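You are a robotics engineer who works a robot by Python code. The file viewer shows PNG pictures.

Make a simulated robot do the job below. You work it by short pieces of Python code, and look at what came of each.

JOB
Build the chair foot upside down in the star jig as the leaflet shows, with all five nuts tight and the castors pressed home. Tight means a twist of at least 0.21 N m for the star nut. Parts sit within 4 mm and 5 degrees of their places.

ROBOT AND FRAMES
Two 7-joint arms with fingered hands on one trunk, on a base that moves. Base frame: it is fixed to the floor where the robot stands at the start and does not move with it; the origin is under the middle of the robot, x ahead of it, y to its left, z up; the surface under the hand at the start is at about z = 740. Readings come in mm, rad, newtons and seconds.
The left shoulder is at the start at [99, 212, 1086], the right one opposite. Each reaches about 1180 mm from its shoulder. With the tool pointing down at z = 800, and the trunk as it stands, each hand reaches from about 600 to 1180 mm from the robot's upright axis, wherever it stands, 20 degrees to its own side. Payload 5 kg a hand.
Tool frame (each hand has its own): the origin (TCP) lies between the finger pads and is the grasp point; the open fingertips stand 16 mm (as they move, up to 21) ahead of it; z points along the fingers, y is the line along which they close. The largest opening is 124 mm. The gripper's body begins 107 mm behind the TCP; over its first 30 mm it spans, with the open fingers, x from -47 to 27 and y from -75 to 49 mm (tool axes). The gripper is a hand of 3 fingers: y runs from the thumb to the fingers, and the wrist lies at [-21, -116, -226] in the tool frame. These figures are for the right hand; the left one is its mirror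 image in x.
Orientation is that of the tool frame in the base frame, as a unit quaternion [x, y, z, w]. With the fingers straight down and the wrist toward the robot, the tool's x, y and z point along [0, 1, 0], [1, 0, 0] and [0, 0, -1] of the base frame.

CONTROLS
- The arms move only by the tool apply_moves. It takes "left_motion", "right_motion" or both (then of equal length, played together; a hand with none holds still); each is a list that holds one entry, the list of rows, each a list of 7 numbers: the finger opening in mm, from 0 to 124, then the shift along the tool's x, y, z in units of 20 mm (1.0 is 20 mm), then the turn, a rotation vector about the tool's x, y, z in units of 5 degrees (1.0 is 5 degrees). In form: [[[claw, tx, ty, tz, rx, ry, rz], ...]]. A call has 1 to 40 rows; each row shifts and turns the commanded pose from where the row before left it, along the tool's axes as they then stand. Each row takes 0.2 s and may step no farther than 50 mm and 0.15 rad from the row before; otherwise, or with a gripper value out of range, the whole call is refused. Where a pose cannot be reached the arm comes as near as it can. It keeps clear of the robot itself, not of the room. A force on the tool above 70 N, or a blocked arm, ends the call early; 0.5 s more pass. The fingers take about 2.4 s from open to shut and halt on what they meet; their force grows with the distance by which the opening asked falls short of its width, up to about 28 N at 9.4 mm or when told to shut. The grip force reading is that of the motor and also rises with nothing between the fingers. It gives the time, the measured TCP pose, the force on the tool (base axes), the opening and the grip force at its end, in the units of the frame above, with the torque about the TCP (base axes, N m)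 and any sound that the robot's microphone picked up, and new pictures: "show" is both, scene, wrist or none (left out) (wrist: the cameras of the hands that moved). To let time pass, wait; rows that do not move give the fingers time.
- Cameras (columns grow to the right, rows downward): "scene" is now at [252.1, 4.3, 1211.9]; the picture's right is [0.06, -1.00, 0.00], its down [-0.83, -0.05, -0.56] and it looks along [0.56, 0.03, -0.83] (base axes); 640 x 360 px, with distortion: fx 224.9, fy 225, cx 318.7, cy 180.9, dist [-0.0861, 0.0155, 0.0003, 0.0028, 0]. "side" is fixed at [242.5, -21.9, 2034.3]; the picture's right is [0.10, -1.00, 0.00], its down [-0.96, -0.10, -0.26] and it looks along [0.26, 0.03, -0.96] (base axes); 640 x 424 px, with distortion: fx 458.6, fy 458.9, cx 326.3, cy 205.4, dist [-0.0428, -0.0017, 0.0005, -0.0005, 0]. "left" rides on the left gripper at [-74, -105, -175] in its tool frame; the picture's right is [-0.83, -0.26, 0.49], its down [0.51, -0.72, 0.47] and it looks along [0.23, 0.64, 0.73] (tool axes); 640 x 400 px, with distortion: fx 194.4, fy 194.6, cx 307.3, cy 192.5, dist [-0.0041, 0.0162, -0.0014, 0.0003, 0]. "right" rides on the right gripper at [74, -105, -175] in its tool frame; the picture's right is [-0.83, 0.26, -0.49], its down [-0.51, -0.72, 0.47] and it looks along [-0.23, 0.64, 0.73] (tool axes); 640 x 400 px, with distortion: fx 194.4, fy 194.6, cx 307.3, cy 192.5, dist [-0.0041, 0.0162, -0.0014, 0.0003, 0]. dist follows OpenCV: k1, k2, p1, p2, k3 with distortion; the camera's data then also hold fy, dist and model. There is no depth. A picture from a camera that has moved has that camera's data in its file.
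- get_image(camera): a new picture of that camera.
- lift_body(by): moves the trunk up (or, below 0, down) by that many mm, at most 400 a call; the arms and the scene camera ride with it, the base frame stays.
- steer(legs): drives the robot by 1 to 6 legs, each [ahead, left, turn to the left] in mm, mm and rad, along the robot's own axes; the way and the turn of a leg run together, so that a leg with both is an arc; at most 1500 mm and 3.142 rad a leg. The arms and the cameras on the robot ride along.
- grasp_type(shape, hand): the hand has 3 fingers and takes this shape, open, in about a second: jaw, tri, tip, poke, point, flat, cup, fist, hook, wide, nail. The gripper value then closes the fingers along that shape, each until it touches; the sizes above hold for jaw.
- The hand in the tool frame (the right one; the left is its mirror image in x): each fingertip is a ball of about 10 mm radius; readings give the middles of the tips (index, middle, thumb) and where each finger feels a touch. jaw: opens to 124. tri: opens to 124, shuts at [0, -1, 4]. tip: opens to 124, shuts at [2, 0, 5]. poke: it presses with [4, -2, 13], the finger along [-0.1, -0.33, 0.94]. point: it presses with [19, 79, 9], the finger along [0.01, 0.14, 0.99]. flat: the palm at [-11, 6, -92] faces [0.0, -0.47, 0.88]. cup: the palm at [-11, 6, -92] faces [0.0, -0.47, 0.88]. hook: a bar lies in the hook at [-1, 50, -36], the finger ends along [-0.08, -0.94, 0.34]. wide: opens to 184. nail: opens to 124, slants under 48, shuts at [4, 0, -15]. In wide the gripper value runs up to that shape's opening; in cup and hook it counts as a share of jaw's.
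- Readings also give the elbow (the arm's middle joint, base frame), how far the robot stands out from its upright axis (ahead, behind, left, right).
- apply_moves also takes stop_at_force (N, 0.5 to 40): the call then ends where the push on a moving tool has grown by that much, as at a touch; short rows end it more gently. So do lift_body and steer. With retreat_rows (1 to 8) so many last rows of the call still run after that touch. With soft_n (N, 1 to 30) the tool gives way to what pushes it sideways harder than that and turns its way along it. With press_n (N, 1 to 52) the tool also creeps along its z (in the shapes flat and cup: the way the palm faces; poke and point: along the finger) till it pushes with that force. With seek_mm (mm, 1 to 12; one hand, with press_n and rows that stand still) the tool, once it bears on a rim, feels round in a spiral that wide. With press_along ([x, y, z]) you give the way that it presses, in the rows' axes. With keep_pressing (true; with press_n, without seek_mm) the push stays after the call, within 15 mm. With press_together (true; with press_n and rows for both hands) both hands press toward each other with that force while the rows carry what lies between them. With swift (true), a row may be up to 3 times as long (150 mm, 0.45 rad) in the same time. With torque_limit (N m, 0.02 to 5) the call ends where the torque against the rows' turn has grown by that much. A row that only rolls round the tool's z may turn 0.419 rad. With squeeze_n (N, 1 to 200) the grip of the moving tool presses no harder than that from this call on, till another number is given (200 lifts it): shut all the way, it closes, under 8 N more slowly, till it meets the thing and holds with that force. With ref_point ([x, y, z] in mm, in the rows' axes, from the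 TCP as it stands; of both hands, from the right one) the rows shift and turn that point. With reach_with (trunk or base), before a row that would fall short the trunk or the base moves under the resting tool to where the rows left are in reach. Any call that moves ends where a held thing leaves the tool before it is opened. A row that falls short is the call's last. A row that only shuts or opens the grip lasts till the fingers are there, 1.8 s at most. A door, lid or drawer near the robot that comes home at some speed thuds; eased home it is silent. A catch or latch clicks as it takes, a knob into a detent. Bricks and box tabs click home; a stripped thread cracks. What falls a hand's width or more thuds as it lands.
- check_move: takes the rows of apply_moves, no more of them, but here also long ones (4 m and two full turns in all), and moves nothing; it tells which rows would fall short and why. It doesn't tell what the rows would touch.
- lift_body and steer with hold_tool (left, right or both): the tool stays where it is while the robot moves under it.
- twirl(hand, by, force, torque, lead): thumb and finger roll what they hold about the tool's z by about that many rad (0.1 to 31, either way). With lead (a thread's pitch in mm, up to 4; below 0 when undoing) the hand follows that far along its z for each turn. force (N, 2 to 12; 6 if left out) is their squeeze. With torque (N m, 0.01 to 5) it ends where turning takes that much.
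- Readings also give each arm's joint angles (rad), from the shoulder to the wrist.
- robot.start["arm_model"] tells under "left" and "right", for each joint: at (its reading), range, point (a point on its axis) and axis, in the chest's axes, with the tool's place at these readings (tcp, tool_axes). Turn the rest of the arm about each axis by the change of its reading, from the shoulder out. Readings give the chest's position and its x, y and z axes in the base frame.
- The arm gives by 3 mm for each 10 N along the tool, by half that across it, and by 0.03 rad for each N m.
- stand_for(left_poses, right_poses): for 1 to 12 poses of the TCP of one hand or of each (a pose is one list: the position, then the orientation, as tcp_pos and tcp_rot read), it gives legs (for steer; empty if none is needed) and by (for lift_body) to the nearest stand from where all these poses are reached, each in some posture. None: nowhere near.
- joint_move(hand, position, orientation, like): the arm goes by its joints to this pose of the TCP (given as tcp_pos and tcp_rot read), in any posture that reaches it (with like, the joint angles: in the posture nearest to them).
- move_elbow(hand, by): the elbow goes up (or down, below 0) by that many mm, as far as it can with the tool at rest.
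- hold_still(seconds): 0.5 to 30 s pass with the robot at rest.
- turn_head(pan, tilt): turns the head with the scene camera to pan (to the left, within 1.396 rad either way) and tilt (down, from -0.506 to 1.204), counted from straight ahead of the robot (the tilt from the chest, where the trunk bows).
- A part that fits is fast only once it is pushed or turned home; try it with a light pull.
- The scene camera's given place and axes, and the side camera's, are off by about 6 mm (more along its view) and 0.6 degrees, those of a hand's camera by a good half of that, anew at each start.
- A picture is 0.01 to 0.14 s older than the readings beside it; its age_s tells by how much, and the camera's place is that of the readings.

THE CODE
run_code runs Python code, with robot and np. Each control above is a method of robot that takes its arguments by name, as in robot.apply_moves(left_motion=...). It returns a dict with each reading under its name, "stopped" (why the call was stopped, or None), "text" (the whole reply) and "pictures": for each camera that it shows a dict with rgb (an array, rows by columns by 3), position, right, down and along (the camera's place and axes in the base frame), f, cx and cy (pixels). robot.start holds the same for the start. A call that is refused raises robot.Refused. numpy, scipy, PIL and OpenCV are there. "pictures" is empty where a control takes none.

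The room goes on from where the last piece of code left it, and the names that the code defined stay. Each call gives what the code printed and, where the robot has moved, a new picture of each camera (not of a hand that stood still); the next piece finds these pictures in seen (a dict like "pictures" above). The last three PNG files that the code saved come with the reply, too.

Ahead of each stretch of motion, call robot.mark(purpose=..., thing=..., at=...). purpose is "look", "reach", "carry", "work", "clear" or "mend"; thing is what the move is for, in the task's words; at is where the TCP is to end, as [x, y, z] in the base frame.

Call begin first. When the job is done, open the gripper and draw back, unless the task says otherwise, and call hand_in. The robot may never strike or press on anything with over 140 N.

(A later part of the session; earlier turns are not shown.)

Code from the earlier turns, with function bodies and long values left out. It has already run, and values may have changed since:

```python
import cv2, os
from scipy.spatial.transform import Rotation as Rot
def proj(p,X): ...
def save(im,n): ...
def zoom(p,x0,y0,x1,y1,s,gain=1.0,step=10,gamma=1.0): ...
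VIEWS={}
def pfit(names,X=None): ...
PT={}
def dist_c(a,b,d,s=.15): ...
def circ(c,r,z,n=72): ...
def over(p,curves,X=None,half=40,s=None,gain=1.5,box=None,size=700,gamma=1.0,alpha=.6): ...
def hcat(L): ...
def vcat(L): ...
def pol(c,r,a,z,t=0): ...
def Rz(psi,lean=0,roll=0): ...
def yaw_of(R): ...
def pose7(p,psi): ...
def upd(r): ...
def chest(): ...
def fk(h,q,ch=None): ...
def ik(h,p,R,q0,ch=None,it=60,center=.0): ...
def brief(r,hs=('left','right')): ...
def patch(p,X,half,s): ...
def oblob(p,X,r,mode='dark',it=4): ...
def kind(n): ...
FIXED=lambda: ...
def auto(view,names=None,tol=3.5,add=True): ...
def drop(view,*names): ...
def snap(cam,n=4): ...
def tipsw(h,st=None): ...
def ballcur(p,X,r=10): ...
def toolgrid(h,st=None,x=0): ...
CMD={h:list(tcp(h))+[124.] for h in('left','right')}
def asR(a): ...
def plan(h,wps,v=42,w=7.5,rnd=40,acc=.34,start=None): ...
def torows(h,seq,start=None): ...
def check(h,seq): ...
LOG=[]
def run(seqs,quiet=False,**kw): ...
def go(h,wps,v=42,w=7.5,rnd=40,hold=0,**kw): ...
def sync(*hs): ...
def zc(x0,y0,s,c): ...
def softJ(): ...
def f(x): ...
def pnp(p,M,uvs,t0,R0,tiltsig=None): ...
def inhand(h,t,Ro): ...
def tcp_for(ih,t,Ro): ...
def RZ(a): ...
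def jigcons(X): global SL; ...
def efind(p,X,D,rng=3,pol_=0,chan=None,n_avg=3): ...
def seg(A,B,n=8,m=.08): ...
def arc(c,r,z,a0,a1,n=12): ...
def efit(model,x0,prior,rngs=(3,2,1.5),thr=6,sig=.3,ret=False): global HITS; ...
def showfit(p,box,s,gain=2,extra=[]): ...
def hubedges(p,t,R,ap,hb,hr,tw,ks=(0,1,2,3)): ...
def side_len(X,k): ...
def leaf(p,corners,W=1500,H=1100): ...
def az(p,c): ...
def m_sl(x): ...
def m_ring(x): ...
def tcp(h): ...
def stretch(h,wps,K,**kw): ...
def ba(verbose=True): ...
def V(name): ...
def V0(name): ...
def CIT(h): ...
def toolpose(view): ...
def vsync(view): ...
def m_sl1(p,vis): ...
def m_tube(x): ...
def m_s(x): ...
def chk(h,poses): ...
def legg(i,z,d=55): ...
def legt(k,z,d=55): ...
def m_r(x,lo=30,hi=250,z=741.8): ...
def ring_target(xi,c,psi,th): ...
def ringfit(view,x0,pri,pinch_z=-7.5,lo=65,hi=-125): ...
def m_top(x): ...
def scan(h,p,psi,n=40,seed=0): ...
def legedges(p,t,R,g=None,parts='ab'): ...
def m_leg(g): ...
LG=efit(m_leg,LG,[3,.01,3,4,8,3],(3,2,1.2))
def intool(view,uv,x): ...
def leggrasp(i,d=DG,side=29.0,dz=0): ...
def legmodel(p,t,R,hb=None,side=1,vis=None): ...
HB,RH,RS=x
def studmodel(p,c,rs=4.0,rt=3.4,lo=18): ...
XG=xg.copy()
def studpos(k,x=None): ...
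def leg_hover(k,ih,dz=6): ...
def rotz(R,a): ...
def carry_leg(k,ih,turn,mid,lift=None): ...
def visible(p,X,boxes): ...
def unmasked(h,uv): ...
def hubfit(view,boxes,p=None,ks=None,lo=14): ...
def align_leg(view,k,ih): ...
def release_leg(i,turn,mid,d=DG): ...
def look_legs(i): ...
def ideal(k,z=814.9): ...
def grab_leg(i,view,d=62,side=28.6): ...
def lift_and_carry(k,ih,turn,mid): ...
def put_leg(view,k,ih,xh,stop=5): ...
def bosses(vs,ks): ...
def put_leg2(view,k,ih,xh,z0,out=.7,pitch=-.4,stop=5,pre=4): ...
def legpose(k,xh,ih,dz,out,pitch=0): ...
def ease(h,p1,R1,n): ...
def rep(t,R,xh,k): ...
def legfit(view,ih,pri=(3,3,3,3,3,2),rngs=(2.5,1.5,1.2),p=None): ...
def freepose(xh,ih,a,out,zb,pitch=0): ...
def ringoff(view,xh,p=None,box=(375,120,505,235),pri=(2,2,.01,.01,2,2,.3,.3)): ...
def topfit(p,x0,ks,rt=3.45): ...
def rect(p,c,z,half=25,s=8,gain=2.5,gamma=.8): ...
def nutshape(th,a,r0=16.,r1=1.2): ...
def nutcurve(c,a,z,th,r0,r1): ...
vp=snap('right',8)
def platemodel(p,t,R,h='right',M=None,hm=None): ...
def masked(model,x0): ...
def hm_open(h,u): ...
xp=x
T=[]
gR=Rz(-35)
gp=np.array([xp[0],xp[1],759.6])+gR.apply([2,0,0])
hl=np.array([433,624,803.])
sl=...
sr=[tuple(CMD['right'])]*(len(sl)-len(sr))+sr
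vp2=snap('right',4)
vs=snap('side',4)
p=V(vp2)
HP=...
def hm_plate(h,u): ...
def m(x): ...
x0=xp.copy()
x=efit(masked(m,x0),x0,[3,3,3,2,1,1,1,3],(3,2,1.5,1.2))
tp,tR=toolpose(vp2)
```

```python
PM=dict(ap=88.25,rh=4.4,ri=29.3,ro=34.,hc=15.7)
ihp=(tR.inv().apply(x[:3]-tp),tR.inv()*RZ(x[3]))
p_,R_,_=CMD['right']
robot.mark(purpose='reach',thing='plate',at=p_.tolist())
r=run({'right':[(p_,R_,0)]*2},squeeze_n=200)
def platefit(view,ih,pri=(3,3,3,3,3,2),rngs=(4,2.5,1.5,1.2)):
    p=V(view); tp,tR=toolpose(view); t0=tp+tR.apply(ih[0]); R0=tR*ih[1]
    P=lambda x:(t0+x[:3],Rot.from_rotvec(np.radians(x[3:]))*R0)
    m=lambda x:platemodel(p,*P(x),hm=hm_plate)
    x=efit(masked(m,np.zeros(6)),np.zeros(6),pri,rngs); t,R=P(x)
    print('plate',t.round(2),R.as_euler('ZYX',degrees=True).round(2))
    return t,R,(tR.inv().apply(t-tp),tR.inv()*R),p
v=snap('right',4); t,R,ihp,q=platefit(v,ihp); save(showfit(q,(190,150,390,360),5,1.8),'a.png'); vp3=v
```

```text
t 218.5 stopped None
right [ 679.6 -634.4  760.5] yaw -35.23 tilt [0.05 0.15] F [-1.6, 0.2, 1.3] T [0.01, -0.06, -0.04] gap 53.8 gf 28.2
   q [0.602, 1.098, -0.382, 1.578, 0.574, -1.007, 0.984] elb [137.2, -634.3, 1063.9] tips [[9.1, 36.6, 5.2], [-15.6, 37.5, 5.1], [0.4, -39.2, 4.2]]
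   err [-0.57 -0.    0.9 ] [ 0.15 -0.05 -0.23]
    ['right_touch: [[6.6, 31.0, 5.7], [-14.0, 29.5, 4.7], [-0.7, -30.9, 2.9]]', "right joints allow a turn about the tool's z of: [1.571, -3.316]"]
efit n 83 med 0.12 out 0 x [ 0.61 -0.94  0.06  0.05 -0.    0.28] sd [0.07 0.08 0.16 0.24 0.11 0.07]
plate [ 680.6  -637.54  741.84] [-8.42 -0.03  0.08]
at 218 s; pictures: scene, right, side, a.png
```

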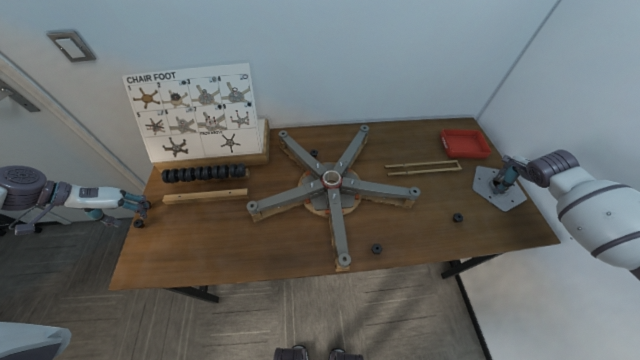

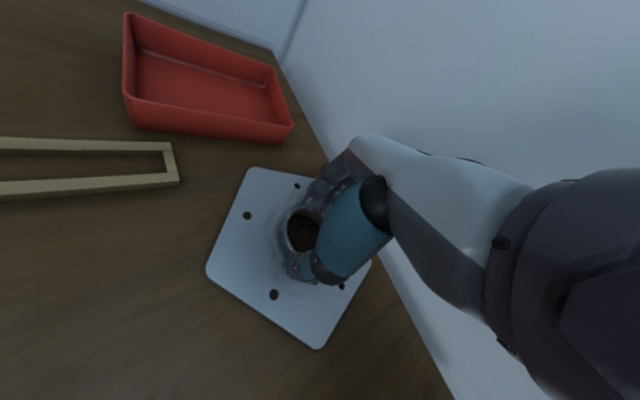

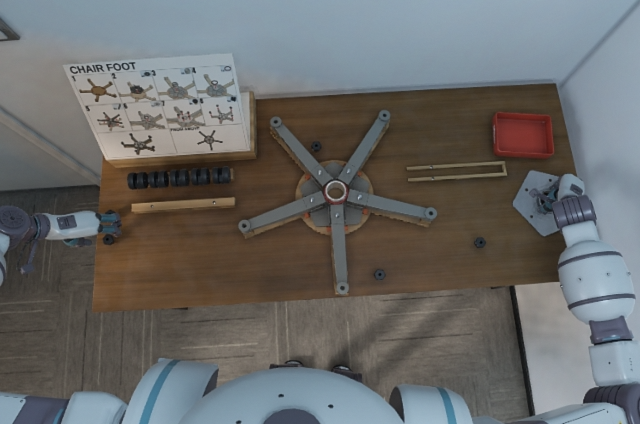

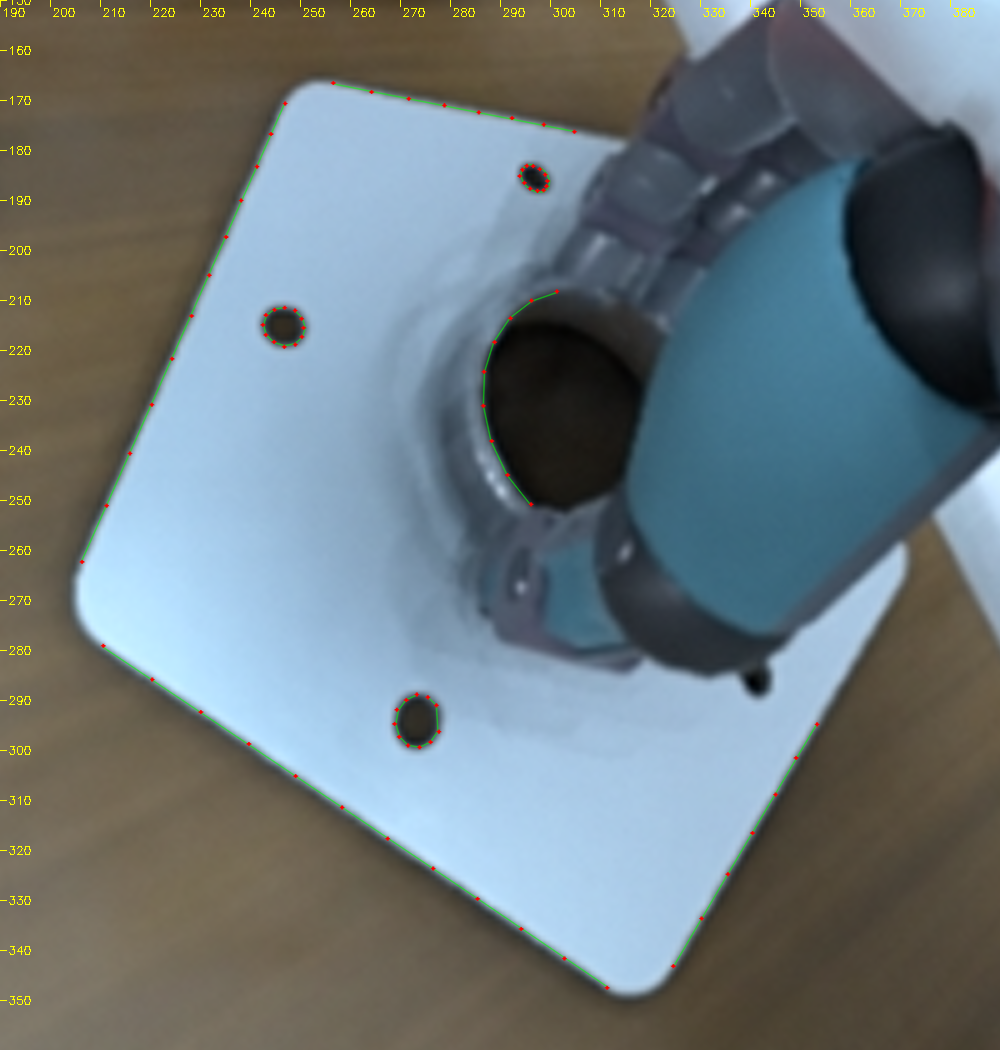

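```python
vsync(vp3)
def platepose(xh,ih,zt,k=3): return tcp_for(ih,[xh[0],xh[1],zt],RZ(xh[3]+72*k))
pe,Re=platepose(XG,ihp,824)
robot.mark(purpose='carry',thing='plate',at=platepose(XG,ihp,800)[0].tolist())
p_,R_,_=CMD['right']
r=go('right',[(p_+[0,0,14],None,None,5)])
v=snap('right',4); t,R,ihp2,q=platefit(v,ihp); save(showfit(q,(190,150,390,360),5,1.8),'a.png'); vp4=v
print(ihp[0],ihp2[0],np.degrees((ihp[1].inv()*ihp2[1]).as_rotvec()))
```

```text
vsync [ 2.   0.  -0.7] [ 0.06 -0.08  0.04]
t 220.0 stopped None
right [ 679.2 -634.5  774.3] yaw -35.08 tilt [0.05 0.15] F [-0.6, -0.9, -2.7] T [0.02, -0.01, 0.0] gap 52.1 gf 27.9
   q [0.602, 1.115, -0.372, 1.597, 0.592, -1.025, 0.981] elb [136.9, -635.4, 1070.9] tips [[7.4, 36.1, 5.3], [-15.6, 37.5, 5.1], [0.4, -39.2, 4.2]]
   err [-2.37 -0.1   0.45] [-0.06  0.08  0.11]
    ['right_touch: [[6.7, 30.9, 5.6], [-15.6, 30.4, 4.7], [-1.1, -31.0, 3.3]]', "right joints allow a turn about the tool's z of: [2.443, -3.316]"]
efit n 81 med 0.10 out 2 x [-0.23 -0.39 -0.17 -0.15 -0.15 -0.35] sd [0.07 0.08 0.16 0.25 0.11 0.07]
plate [ 678.05 -639.04  755.77] [-8.76 -0.16 -0.02]
[-3.20665197  1.02369459 17.99198189] [-3.65988422  1.05715106 18.1617507 ] [-0.12726517 -0.17304572 -0.35013158]
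at 220 s; pictures: scene, right, side, a.png
```

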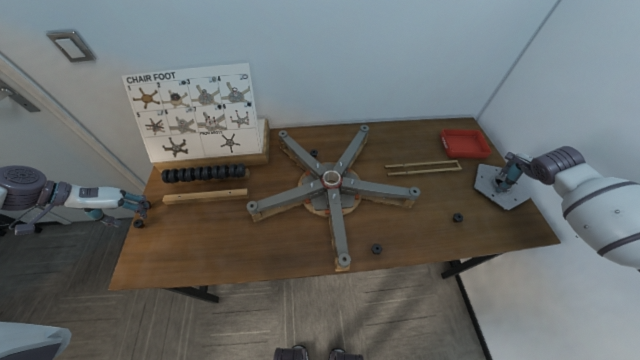

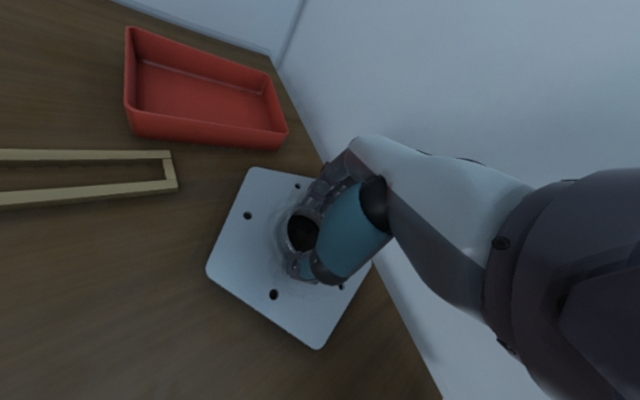

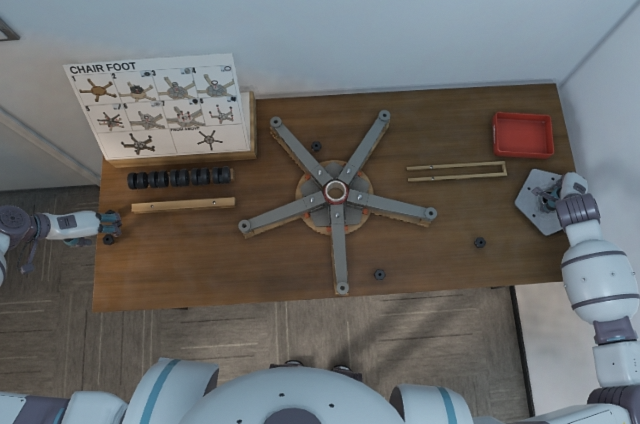

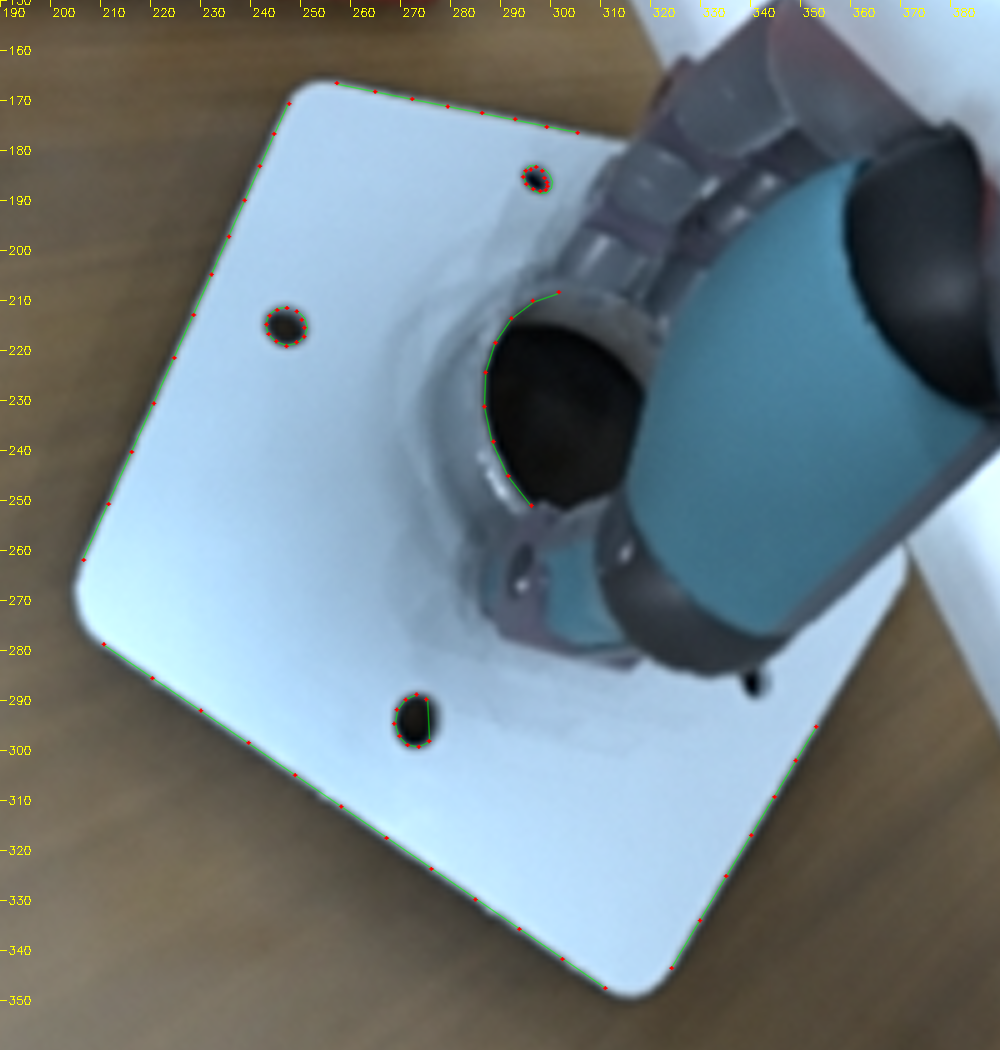

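```python
ihp=ihp2; sync('right'); p_,R_,_=CMD['right']; CMD['right'][2]=0
pe,Re=platepose(XG,ihp,824)
s=plan('right',[([676,-615,866],rotz(R_,3),None,22),([634,-90,866],rotz(Re,-4),None),(pe+[0,0,14],Re,None,25),(pe,Re,None,6)],v=36,w=7,rnd=[50,40,10])
print(len(s),check('right',s).split('\n')[0]); print([(int(a[0][1]),int(a[0][2])) for a in s])
r=run({'right':s})
v=snap('right',8); t,R,ihp,q=platefit(v,ihp); vp5=v
save(over(q,[(circ(studpos(k),2.9,XG[2],16),0) for k in range(5)],box=(170,130,410,370),size=1300,gain=1.3),'a.png')
```

```text
27 every row is in reach
[(-633, 779), (-629, 796), (-625, 817), (-618, 837), (-605, 853), (-582, 864), (-547, 866), (-513, 866), (-478, 866), (-444, 866), (-409, 866), (-374, 866), (-340, 866), (-305, 866), (-270, 866), (-236, 866), (-201, 866), (-166, 866), (-132, 866), (-99, 865), (-74, 863), (-50, 861), (-27, 858), (-10, 856), (-5, 852), (-5, 846), (-5, 842)]
t 225.8 stopped None
right [623.9  -5.  840.2] yaw 18.96 tilt [ 0.03 -0.16] F [0.6, -0.4, -3.0] T [0.03, 0.0, -0.02] gap 51.7 gf 28.3
   q [0.965, 0.527, -0.897, 2.075, 0.379, -1.449, 0.716] elb [309.2, -429.9, 933.7] tips [[7.4, 36.1, 5.3], [-15.6, 37.5, 5.1], [0.4, -39.2, 4.2]]
   err [-1.18  0.12 -1.98] [-0.28 -0.3   0.25]
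    ['right_touch: [[6.6, 29.9, 4.9], [-14.3, 29.8, 4.6], [-0.2, -30.5, 3.1]]', "right joints allow a turn about the tool's z of: [0.873, -4.014]"]
efit n 80 med 0.14 out 1 x [ 0.26 -0.09 -0.3   0.14  0.08 -0.13] sd [0.09 0.07 0.16 0.18 0.23 0.08]
plate [626.91  -8.21 822.06] [45.2  -0.15 -0.1 ]
at 226 s; pictures: scene, right, side, a.png
```

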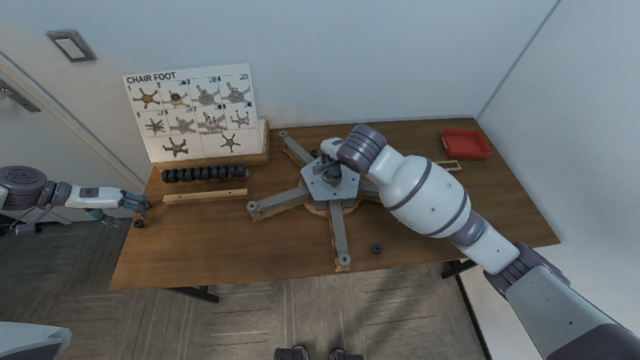

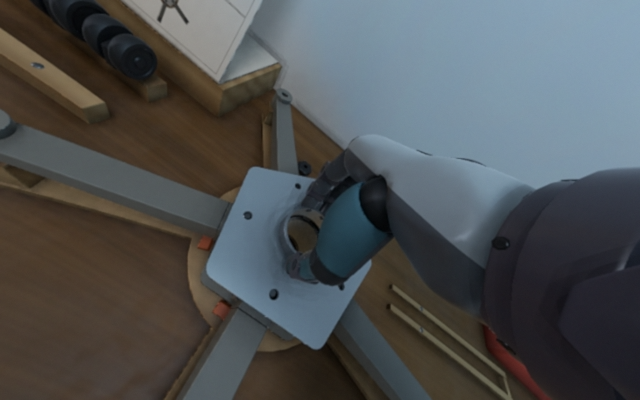

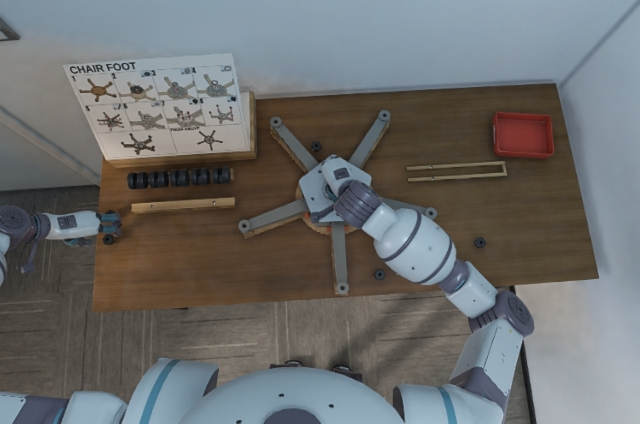

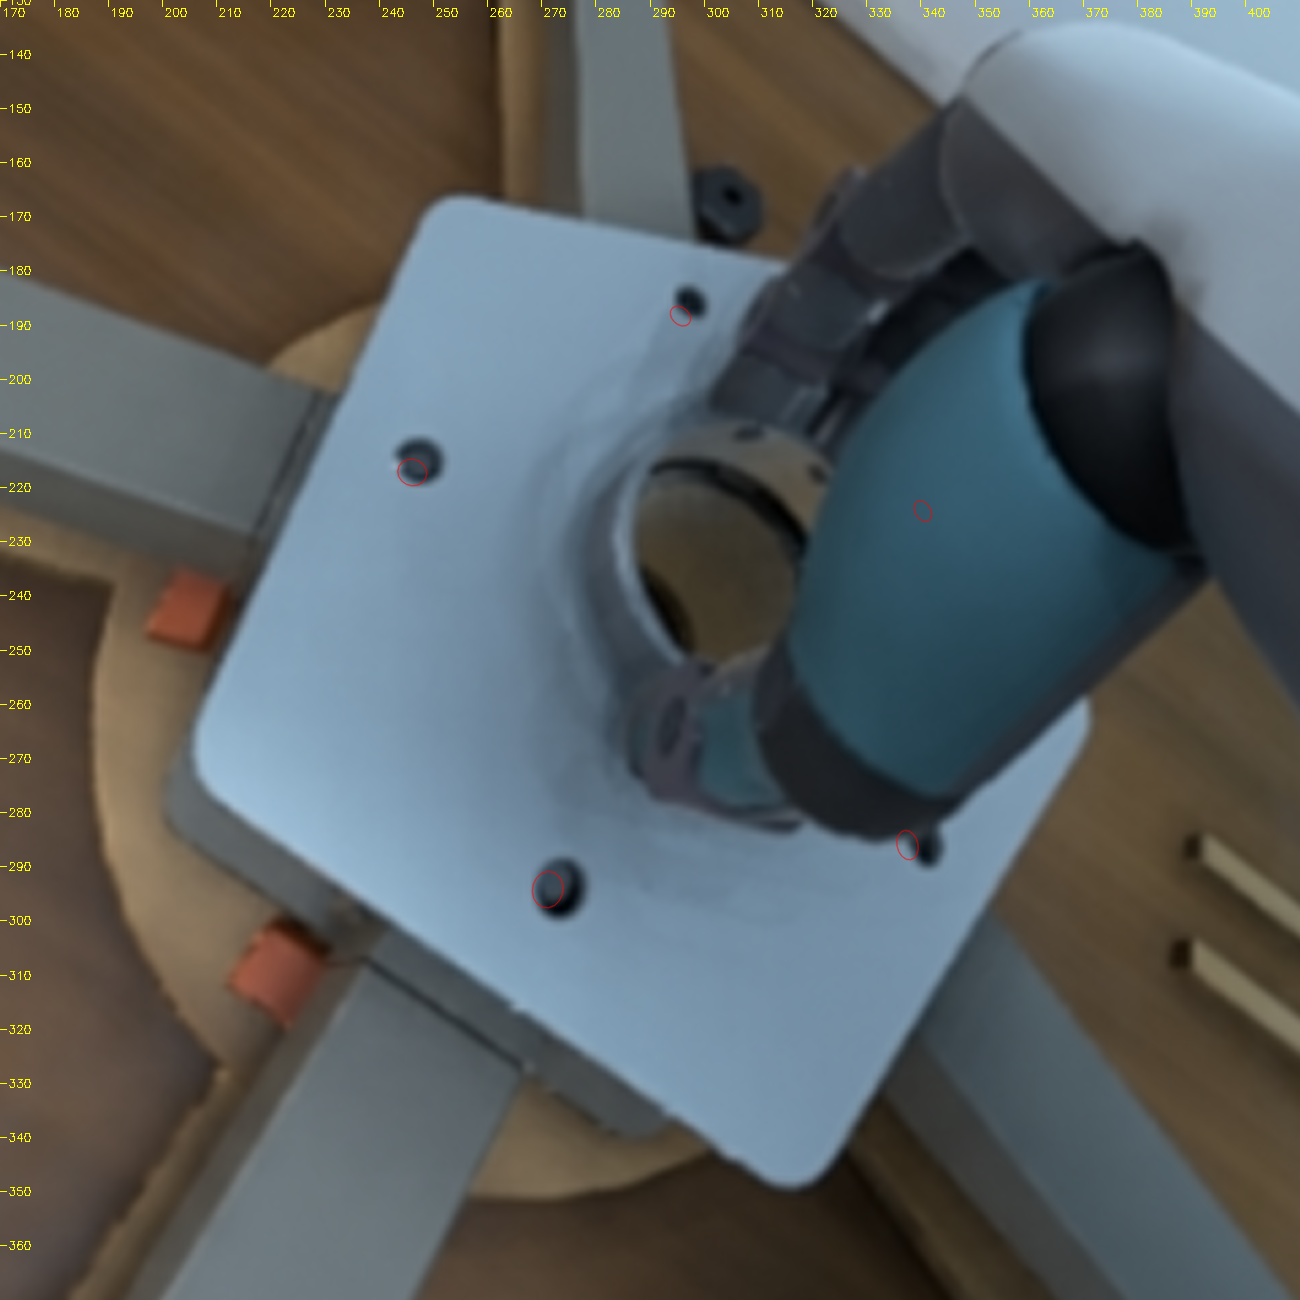

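```python
T=[]
for k in [0,4,3,1]:
    S=studpos(k); im=rect(q,S,S[2],10,20,2.6,1).copy()
    cv2.circle(im,(200,200),58,(255,0,0),1)
    for g in range(-8,9,2): cv2.line(im,(200+g*20,0),(200+g*20,8),(255,255,0),1); cv2.line(im,(0,200+g*20),(8,200+g*20),(255,255,0),1)
    cv2.putText(im,'k%d'%k,(10,30),0,.7,(0,255,0),1); T.append(im)
    print(k,S.round(1),(t+R.apply(pol([0,0],70,72*(k-3),0))).round(1))
save(vcat([hcat(T[:2]),hcat(T[2:])]),'a.png')
```

```text
0 [558.1 -19.3 815.3] [557.8 -19.4 821.8]
4 [595.2  54.1 815.3] [594.9  54.1 822. ]
3 [676.5  41.4 815.3] [676.2  41.5 822.2]
1 [616.4 -77.4 815.3] [616.2 -77.4 822. ]
at 226 s; pictures: a.png
```

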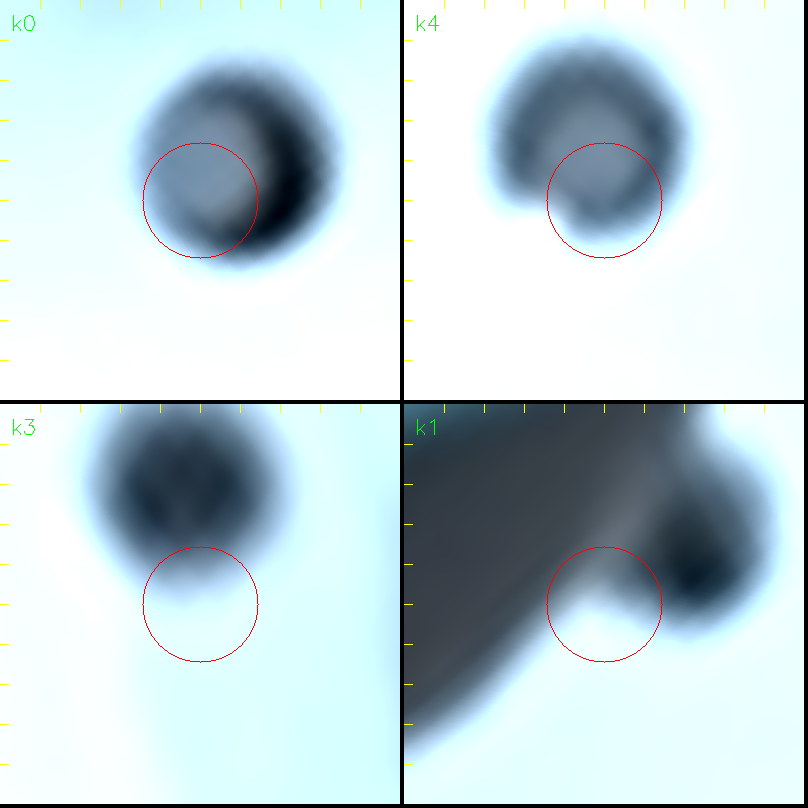

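```python
print([k for k in VIEWS][-12:], LG, RH, RS)
def legfeat():
    xi_,xj,w0,w1,z1,rb=LG; tp_=lambda s,sg:[s,sg*(w0+(w1-w0)*(s-xj)/(180-xj)),z1*(s-xj)/(180-xj)]
    F=[seg([xj,-w0,0],[xj,w0,0],8,.15)+(dict(line=1),),seg([xi_,-w0,0],[xi_,w0,0],6,.1)+({},)]
    for sg in(-1,1): F+=[seg([xi_,sg*w0,0],[xj,sg*w0,0],8)+({},),seg(tp_(28,sg),tp_(170,sg),16)+({},)]
    F+=[arc([200,0],RS,17.6,0,330,12)+({},)]
    return F
LF=legfeat()
def legworld(k,xh,l):   # l=(dr,dt,dyaw)
    a=xh[3]+72*k; return pol(xh,70+l[0],a,xh[2]-18.26,l[1]),RZ(a+l[2])
def legsmodel(p,xh,LP,ks,ok):
    L=[]
    for k in ks:
        t_,R_=legworld(k,xh,LP[k])
        for X,D,o in LF:
            if o.get('line'): continue
            Xw=t_+R_.apply(X); L.append((p,Xw,R_.apply(D),{},ok(p,Xw) if ok else None))
    return L
def okleft(p,Xw): return np.array([np.isfinite(u).all() and unmasked('left',u) and visible(p,X,[(np.array([627,-8,790.]),RZ(0),[-29,-29,0],[29,29,20])]) for u,X in zip(proj(p,Xw),Xw)])
vL=[k for k in VIEWS if k.startswith('left')][-1]; pl=V(vL); print(vL)
xl,_=topfit(pl,XG[:4]+0,[0,1,2,3,4]); xl2,_=hubfit(vL,[],pl,ks=[0,1,2,3,4],lo=13); xl=(xl[:4]+xl2)/2
def m(x,ok=None): return legsmodel(pl,xl+[0,0,x[15],0],x[:15].reshape(5,3),range(5),ok)
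oks=[l[4] for l in m(np.zeros(16),okleft)]
mm=lambda x:[(p,X[o_],D[o_],o) for (p,X,D,o,_),o_ in zip(m(x),oks) if o_.any()]
x=efit(mm,np.zeros(16),[1,1,1.]*5+[1],(3,2,1.5,1.2),thr=5); LP=x[:15].reshape(5,3); dzl=x[15]; print(LP.round(2))
save(showfit(pl,(160,0,640,400),2.8,1.5),'a.png')
```

```text
['left79', 'side80', 'left81', 'left82', 'left83', 'left84', 'right85', 'right86', 'side87', 'right88', 'right89', 'right90'] [-33.90412217  25.00003837  18.17045243  14.76302684   6.72518706  16.78247277] 4.396556212113556 5.414016896220347
left84
efit n 55 med 0.16 out 1 x [ 628.02   -8.68  816.37 -171.01   -0.51] sd [0.08 0.06 0.14 0.04 0.04]
efit n 76 med 0.23 out 1 x [ 627.92   -8.51  815.81 -170.95] sd [0.07 0.05 0.12 0.04]
studs [0, 1, 2, 3, 4]
efit n 173 med 0.19 out 3 x [ 0.87 -0.08 -0.47  0.56  0.21 -0.15 -0.87 -0.25  0.27  1.02  0.1   0.61  0.26  0.16  1.    0.57] sd [0.12 0.08 0.12 0.08 0.13 0.26 0.39 0.08 0.09 0.36 0.12 0.07 0.13 0.11 0.07 0.16]
[[ 0.87 -0.08 -0.47]
 [ 0.56  0.21 -0.15]
 [-0.87 -0.25  0.27]
 [ 1.02  0.1   0.61]
 [ 0.26  0.16  1.  ]]
at 226 s; pictures: a.png
```

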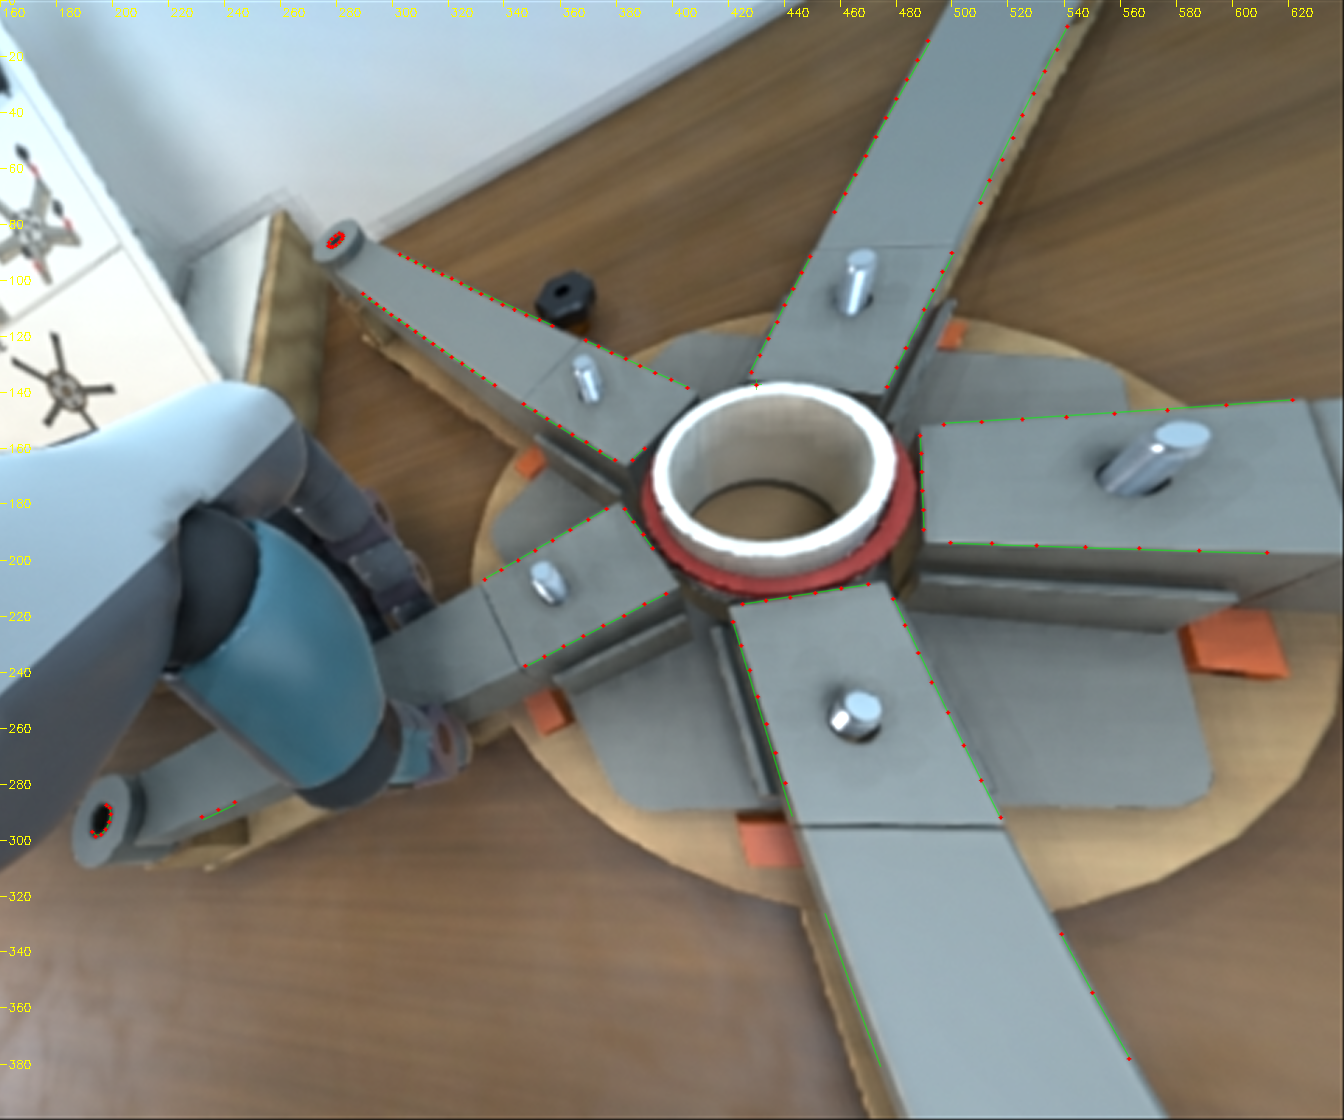

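```python
def hub_by_legs(view,ok,ks=range(5),x0=None):
    p=V(view); x0=XG[:4]+0 if x0 is None else x0
    def m(x,ok=None): return legsmodel(p,x[:4]+[0,0,dzl*.5,0],LP+np.c_[np.zeros((5,2)),x[4:9]],ks,ok)
    X0=np.r_[x0,np.zeros(5)]; oks=[l[4] for l in m(X0,ok)]
    mm=lambda x:[(p,X[o_],D[o_],o) for (p,X,D,o,_),o_ in zip(m(x),oks) if o_.any()]
    x=efit(mm,X0,[3,3,2,.5]+[.15]*5,(3,2,1.5,1.2),thr=5)
    return x[:4],p
def okright(p,Xw): return np.array([np.isfinite(u).all() and unmasked('right',u) and visible(p,X,[(t,R*RZ(72*j),[0,-66,-3],[90,66,0]) for j in range(5)]) for u,X in zip(proj(p,Xw),Xw)])
xr,pr=hub_by_legs(vp5,okright); print(xr-XG[:4], 'plate',t, R.as_euler('ZYX',degrees=True)[0]-216)
ex=[]
for k in range(5):
    t_,R_=legworld(k,xr,LP[k]); ex.append((t_+R_.apply([[25,-18,0],[25,18,0]]),3))
save(showfit(pr,(0,60,480,400),2.8,1.5,ex),'a.png')
```

```text
efit n 114 med 0.21 out 2 x [ 628.38   -7.88  816.14 -170.72    0.2     0.05   -0.     -0.44   -0.61] sd [0.26 0.24 0.37 0.08 0.24 0.14 0.15 0.21 0.16]
[1.21627108 0.32513352 0.87227525 0.14715937] plate [626.91450774  -8.21070815 822.05718   ] -170.80335502572098
at 226 s; pictures: a.png
```

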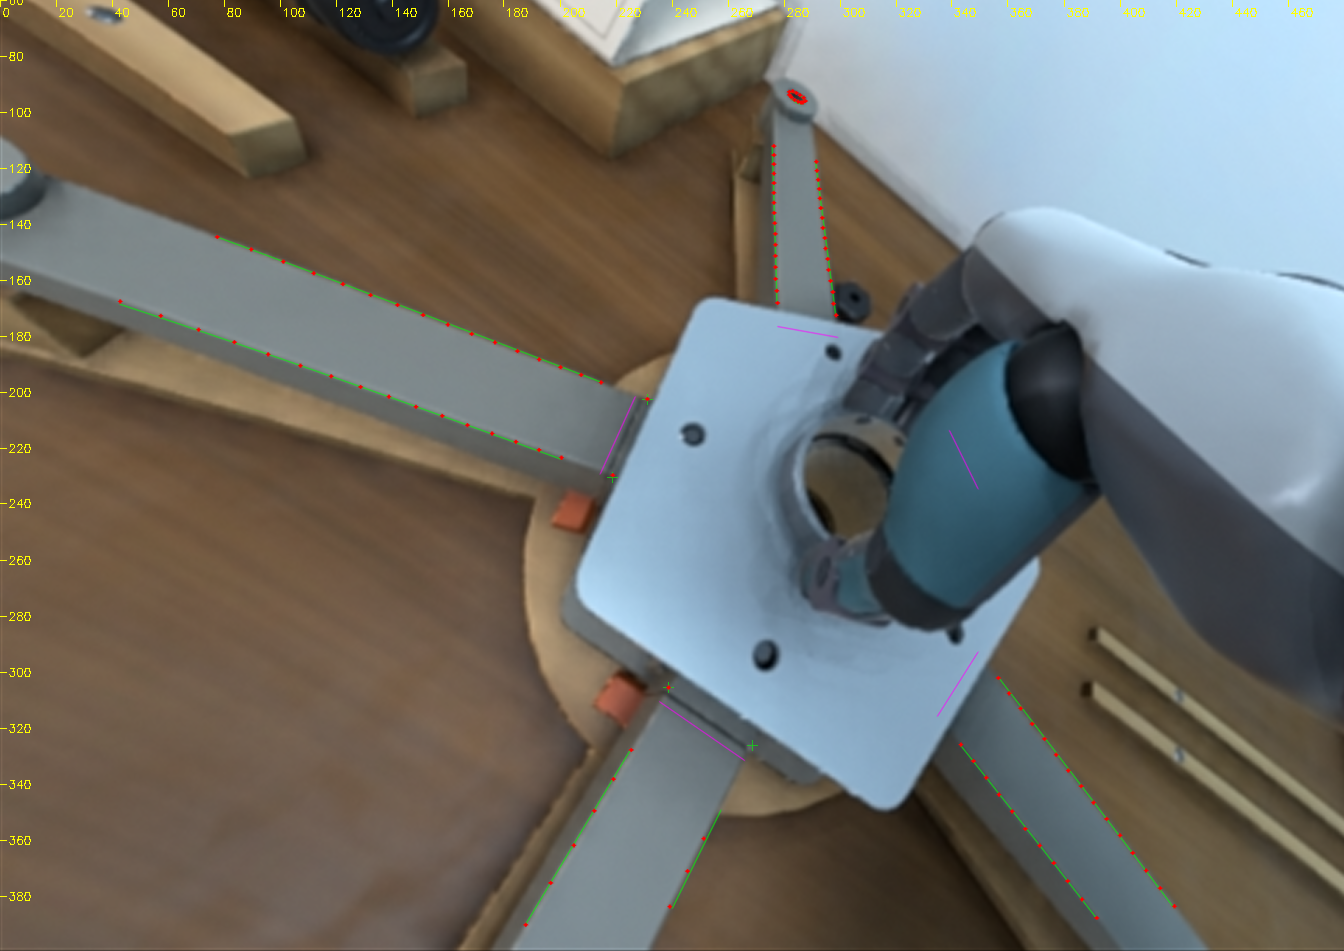

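```python
xh=np.array([628.55,-8.0,816.3,-170.8]); vsync(vp5); xhp=xh
p1,R1=platepose(xh,ihp,821.8)
s=ease('right',p1,R1,2)+[(platepose(xh,ihp,z)[0],R1,0) for z in [821,820,819,818,816.8,815.5,814.3,813,811.8,810.5,808.5,806,803.5,801.5,800,798.7,797.5,796.5]]
robot.mark(purpose='carry',thing='plate',at=platepose(xh,ihp,800.5)[0].tolist())
r=run({'right':s},stop_at_force=6)
v=snap('right',6); t,R,ihp3,q=platefit(v,ihp); vp6=v
save(zoom(q,170,130,410,370,5.4,1.3),'a.png')
```

```text
vsync [ 0.6 -0.   0.3] [ 0.18  0.05 -0.06]
t 230.1 stopped stopped in row 19 (right hand): the force on the tool changed by as much as was asked; the commanded pose now lies on the row's line, as far along as the tool got
right [624.8  -5.3 820.5] yaw 18.96 tilt [-0.09  0.07] F [0.5, 0.0, -0.7] T [0.03, 0.01, 0.03] gap 51.2 gf 27.9
   q [0.944, 0.525, -0.902, 2.047, 0.361, -1.412, 0.71] elb [299.9, -427.0, 924.9] tips [[8.8, 36.4, 5.2], [-14.9, 37.0, 5.1], [-0.4, -39.0, 3.9]]
   err [-1.37 -0.51  5.53] [ 0.08 -0.11  0.05]
    ['right_touch: [[5.4, 29.7, 4.5], [-14.5, 29.9, 4.9], [-0.5, -30.7, 4.6]]', "right joints allow a turn about the tool's z of: [1.745, -4.014]", "stopped in row 19 (right hand): the force on the tool changed by as much as was asked; the commanded pose now lies on the row's line, as far along as the tool got"]
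efit n 72 med 0.17 out 3 x [-0.28  0.01 -0.01  0.22  0.05  0.41] sd [0.1  0.08 0.17 0.2  0.26 0.09]
plate [627.2   -9.68 801.92] [45.67 -0.18  0.15]
at 230 s; pictures: scene, right, side, a.png
```

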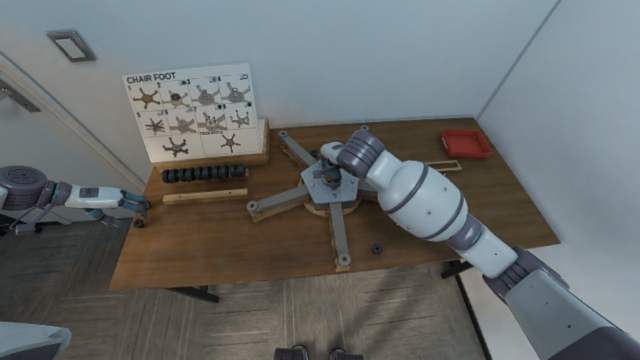

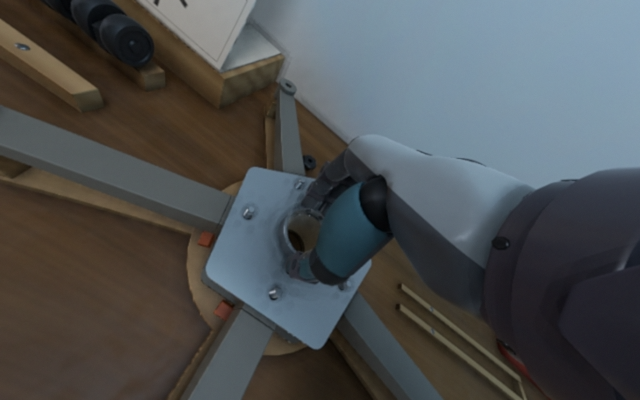

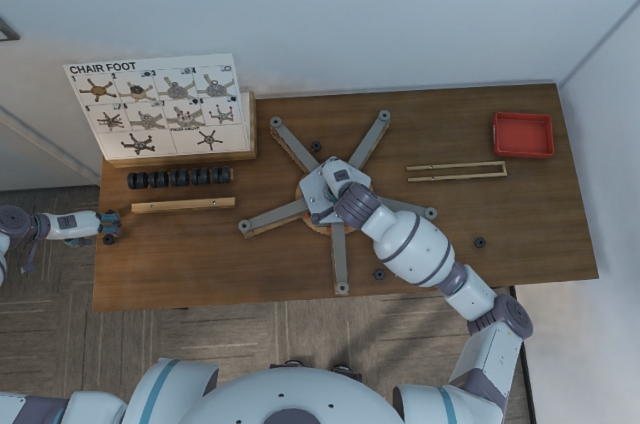

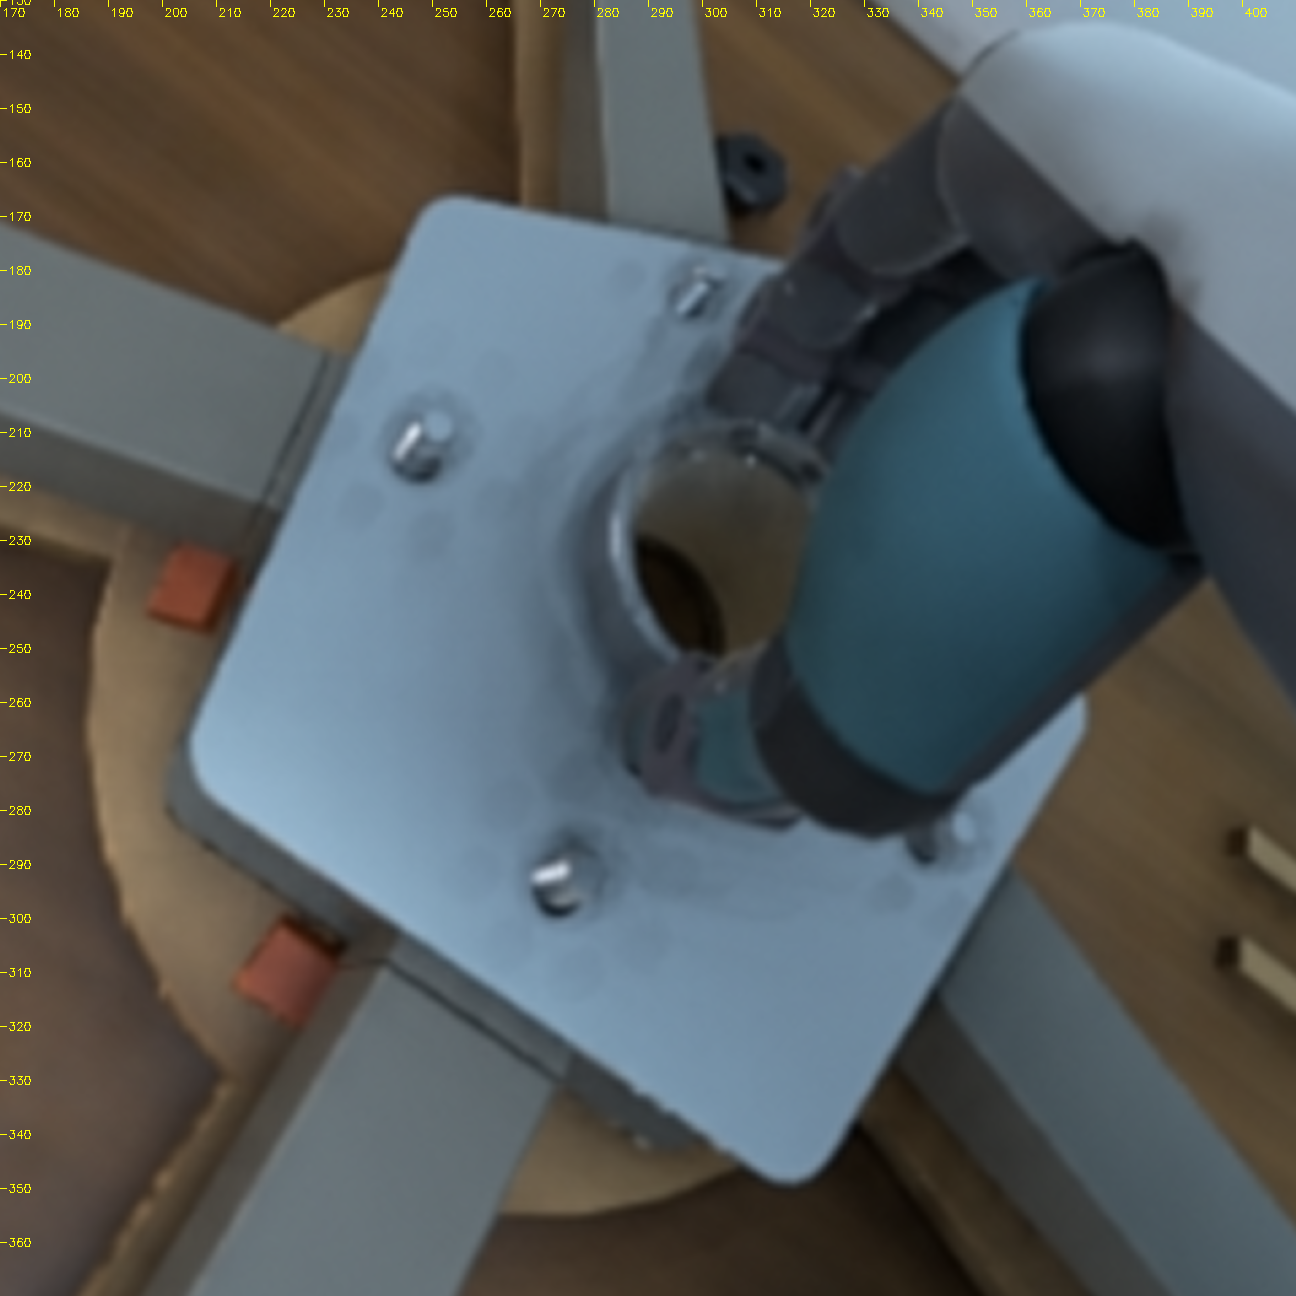

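```python
xr,pr=hub_by_legs(vp6,okright); print('leg top',xr[2]-18.26,'plate top',t[2], xr)
x2,B=topfit(q,np.r_[t[:2],816,-170.6],[0,4,3,1]); print(x2)
save(B,'a.png')
print(LOG[-1][-900:])
```

```text
efit n 111 med 0.20 out 2 x [ 627.29   -9.26  815.67 -170.63    0.2     0.1    -0.     -0.3    -0.55] sd [0.25 0.24 0.3  0.09 0.27 0.17 0.15 0.19 0.16]
leg top 797.4148893695076 plate top 801.9217862806659 [ 627.29011755   -9.25808108  815.67488937 -170.62861761]
efit n 32 med 0.23 out 1 x [ 627.64   -8.73  816.04 -170.76   -0.74] sd [0.21 0.14 0.33 0.11 0.1 ]
[ 627.63779626   -8.72795064  816.03877935 -170.76235095   -0.74126927]
0.0, -0.001]
right_wrist_force: [0.5, 0.0, -0.7]
right_torque: [0.03, 0.01, 0.03]
right_finger_gap: 51.2
right_grip_force: 27.9
right_shape: jaw
right_fingertips: [[8.8, 36.4, 5.2], [-14.9, 37.0, 5.1], [-0.4, -39.0, 3.9]]
right_touch: [[5.4, 29.7, 4.5], [-14.5, 29.9, 4.9], [-0.5, -30.7, 4.6]]
right_joint angles: [0.944, 0.525, -0.902, 2.047, 0.361, -1.412, 0.71]
right_elbow: [299.9, -427.0, 924.9]
right joints allow a turn about the tool's z of: [1.745, -4.014]
trunk travel left (down, up): [-474.0, 90.0]
robot x, y, heading: [-2.8, -2.3, 0.001]
stands out: [711.0, 260.0, 836.0, 518.0]
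chest position: [42.0, -0.2, 1291.3]
chest axes: [[0.9196, 0.0, -0.3928], [0.0, 1.0, 0.0], [0.3928, 0.0, 0.9196]]
head pan, tilt: [0.058, 0.976]
stopped in row 19 (right hand): the force on the tool changed by as much as was asked; the commanded pose now lies on the row's line, as far along as the tool got
at 230 s; pictures: a.png
```

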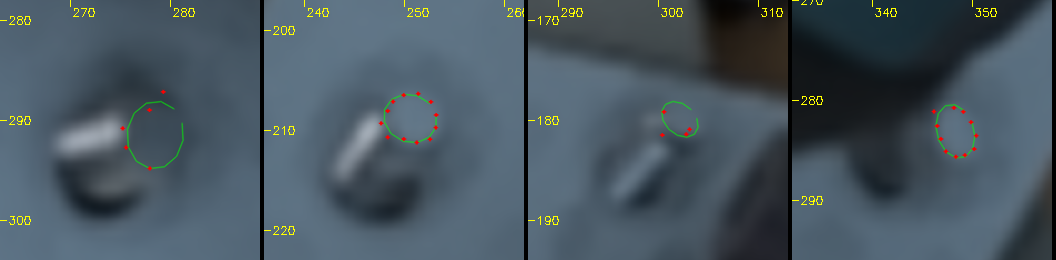

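```python
sync('right'); p_,R_,_=CMD['right']
robot.mark(purpose='clear',thing='plate',at=(p_+[0,0,50]).tolist())
r=run({'right':[(p_,R_,72)]})
robot.mark(purpose='reach',thing='star nut',at=[433,624,764])
r=robot.grasp_type(shape='tip',hand='left'); brief(r,['left']); sync('left')
vn=snap('left',6); p=V(vn); c=oblob(p,PT['NC'],8)[0]; print(c)
im=rect(p,c,765.8).copy()
save(hcat([over(p,[(t_,0) for t_ in tipsw('left')],box=(220,130,400,330),size=800,gain=1.6),im]),'a.png')
```

```text
t 231.7 stopped None
right [624.7  -5.3 820.5] yaw 18.96 tilt [-0.09  0.07] F [-0.4, 0.5, 0.2] T [-0.01, -0.01, -0.02] gap 73.4 gf 0.0
   q [0.944, 0.525, -0.902, 2.047, 0.363, -1.412, 0.709] elb [299.9, -427.0, 924.9] tips [[8.2, 46.5, 5.2], [-14.9, 48.0, 5.1], [0.0, -46.8, 3.7]]
   err [-0.1  0.   0. ] [0. 0. 0.]
    ['right_touch: [-, [-9.7, 46.8, 15.8], -]', "right joints allow a turn about the tool's z of: [1.745, -4.014]"]
t 232.6 stopped None
left [434.5 625.  800.3] yaw -59.87 tilt [ 0.06 -0.22] F [0.3, -0.5, 0.4] T [0.0, 0.0, 0.02] gap 116.0 gf 0.1
   q [1.393, 1.686, -1.637, 1.663, 2.436, -0.782, -1.658] elb [39.9, 691.6, 1293.3] tips [[-1.3, 70.1, 4.4], [13.3, -4.2, -51.1], [0.1, -72.2, 2.3]]
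[432.41210094 623.14684395 765.83184298]
at 233 s; pictures: scene, right, left, side, a.png
```

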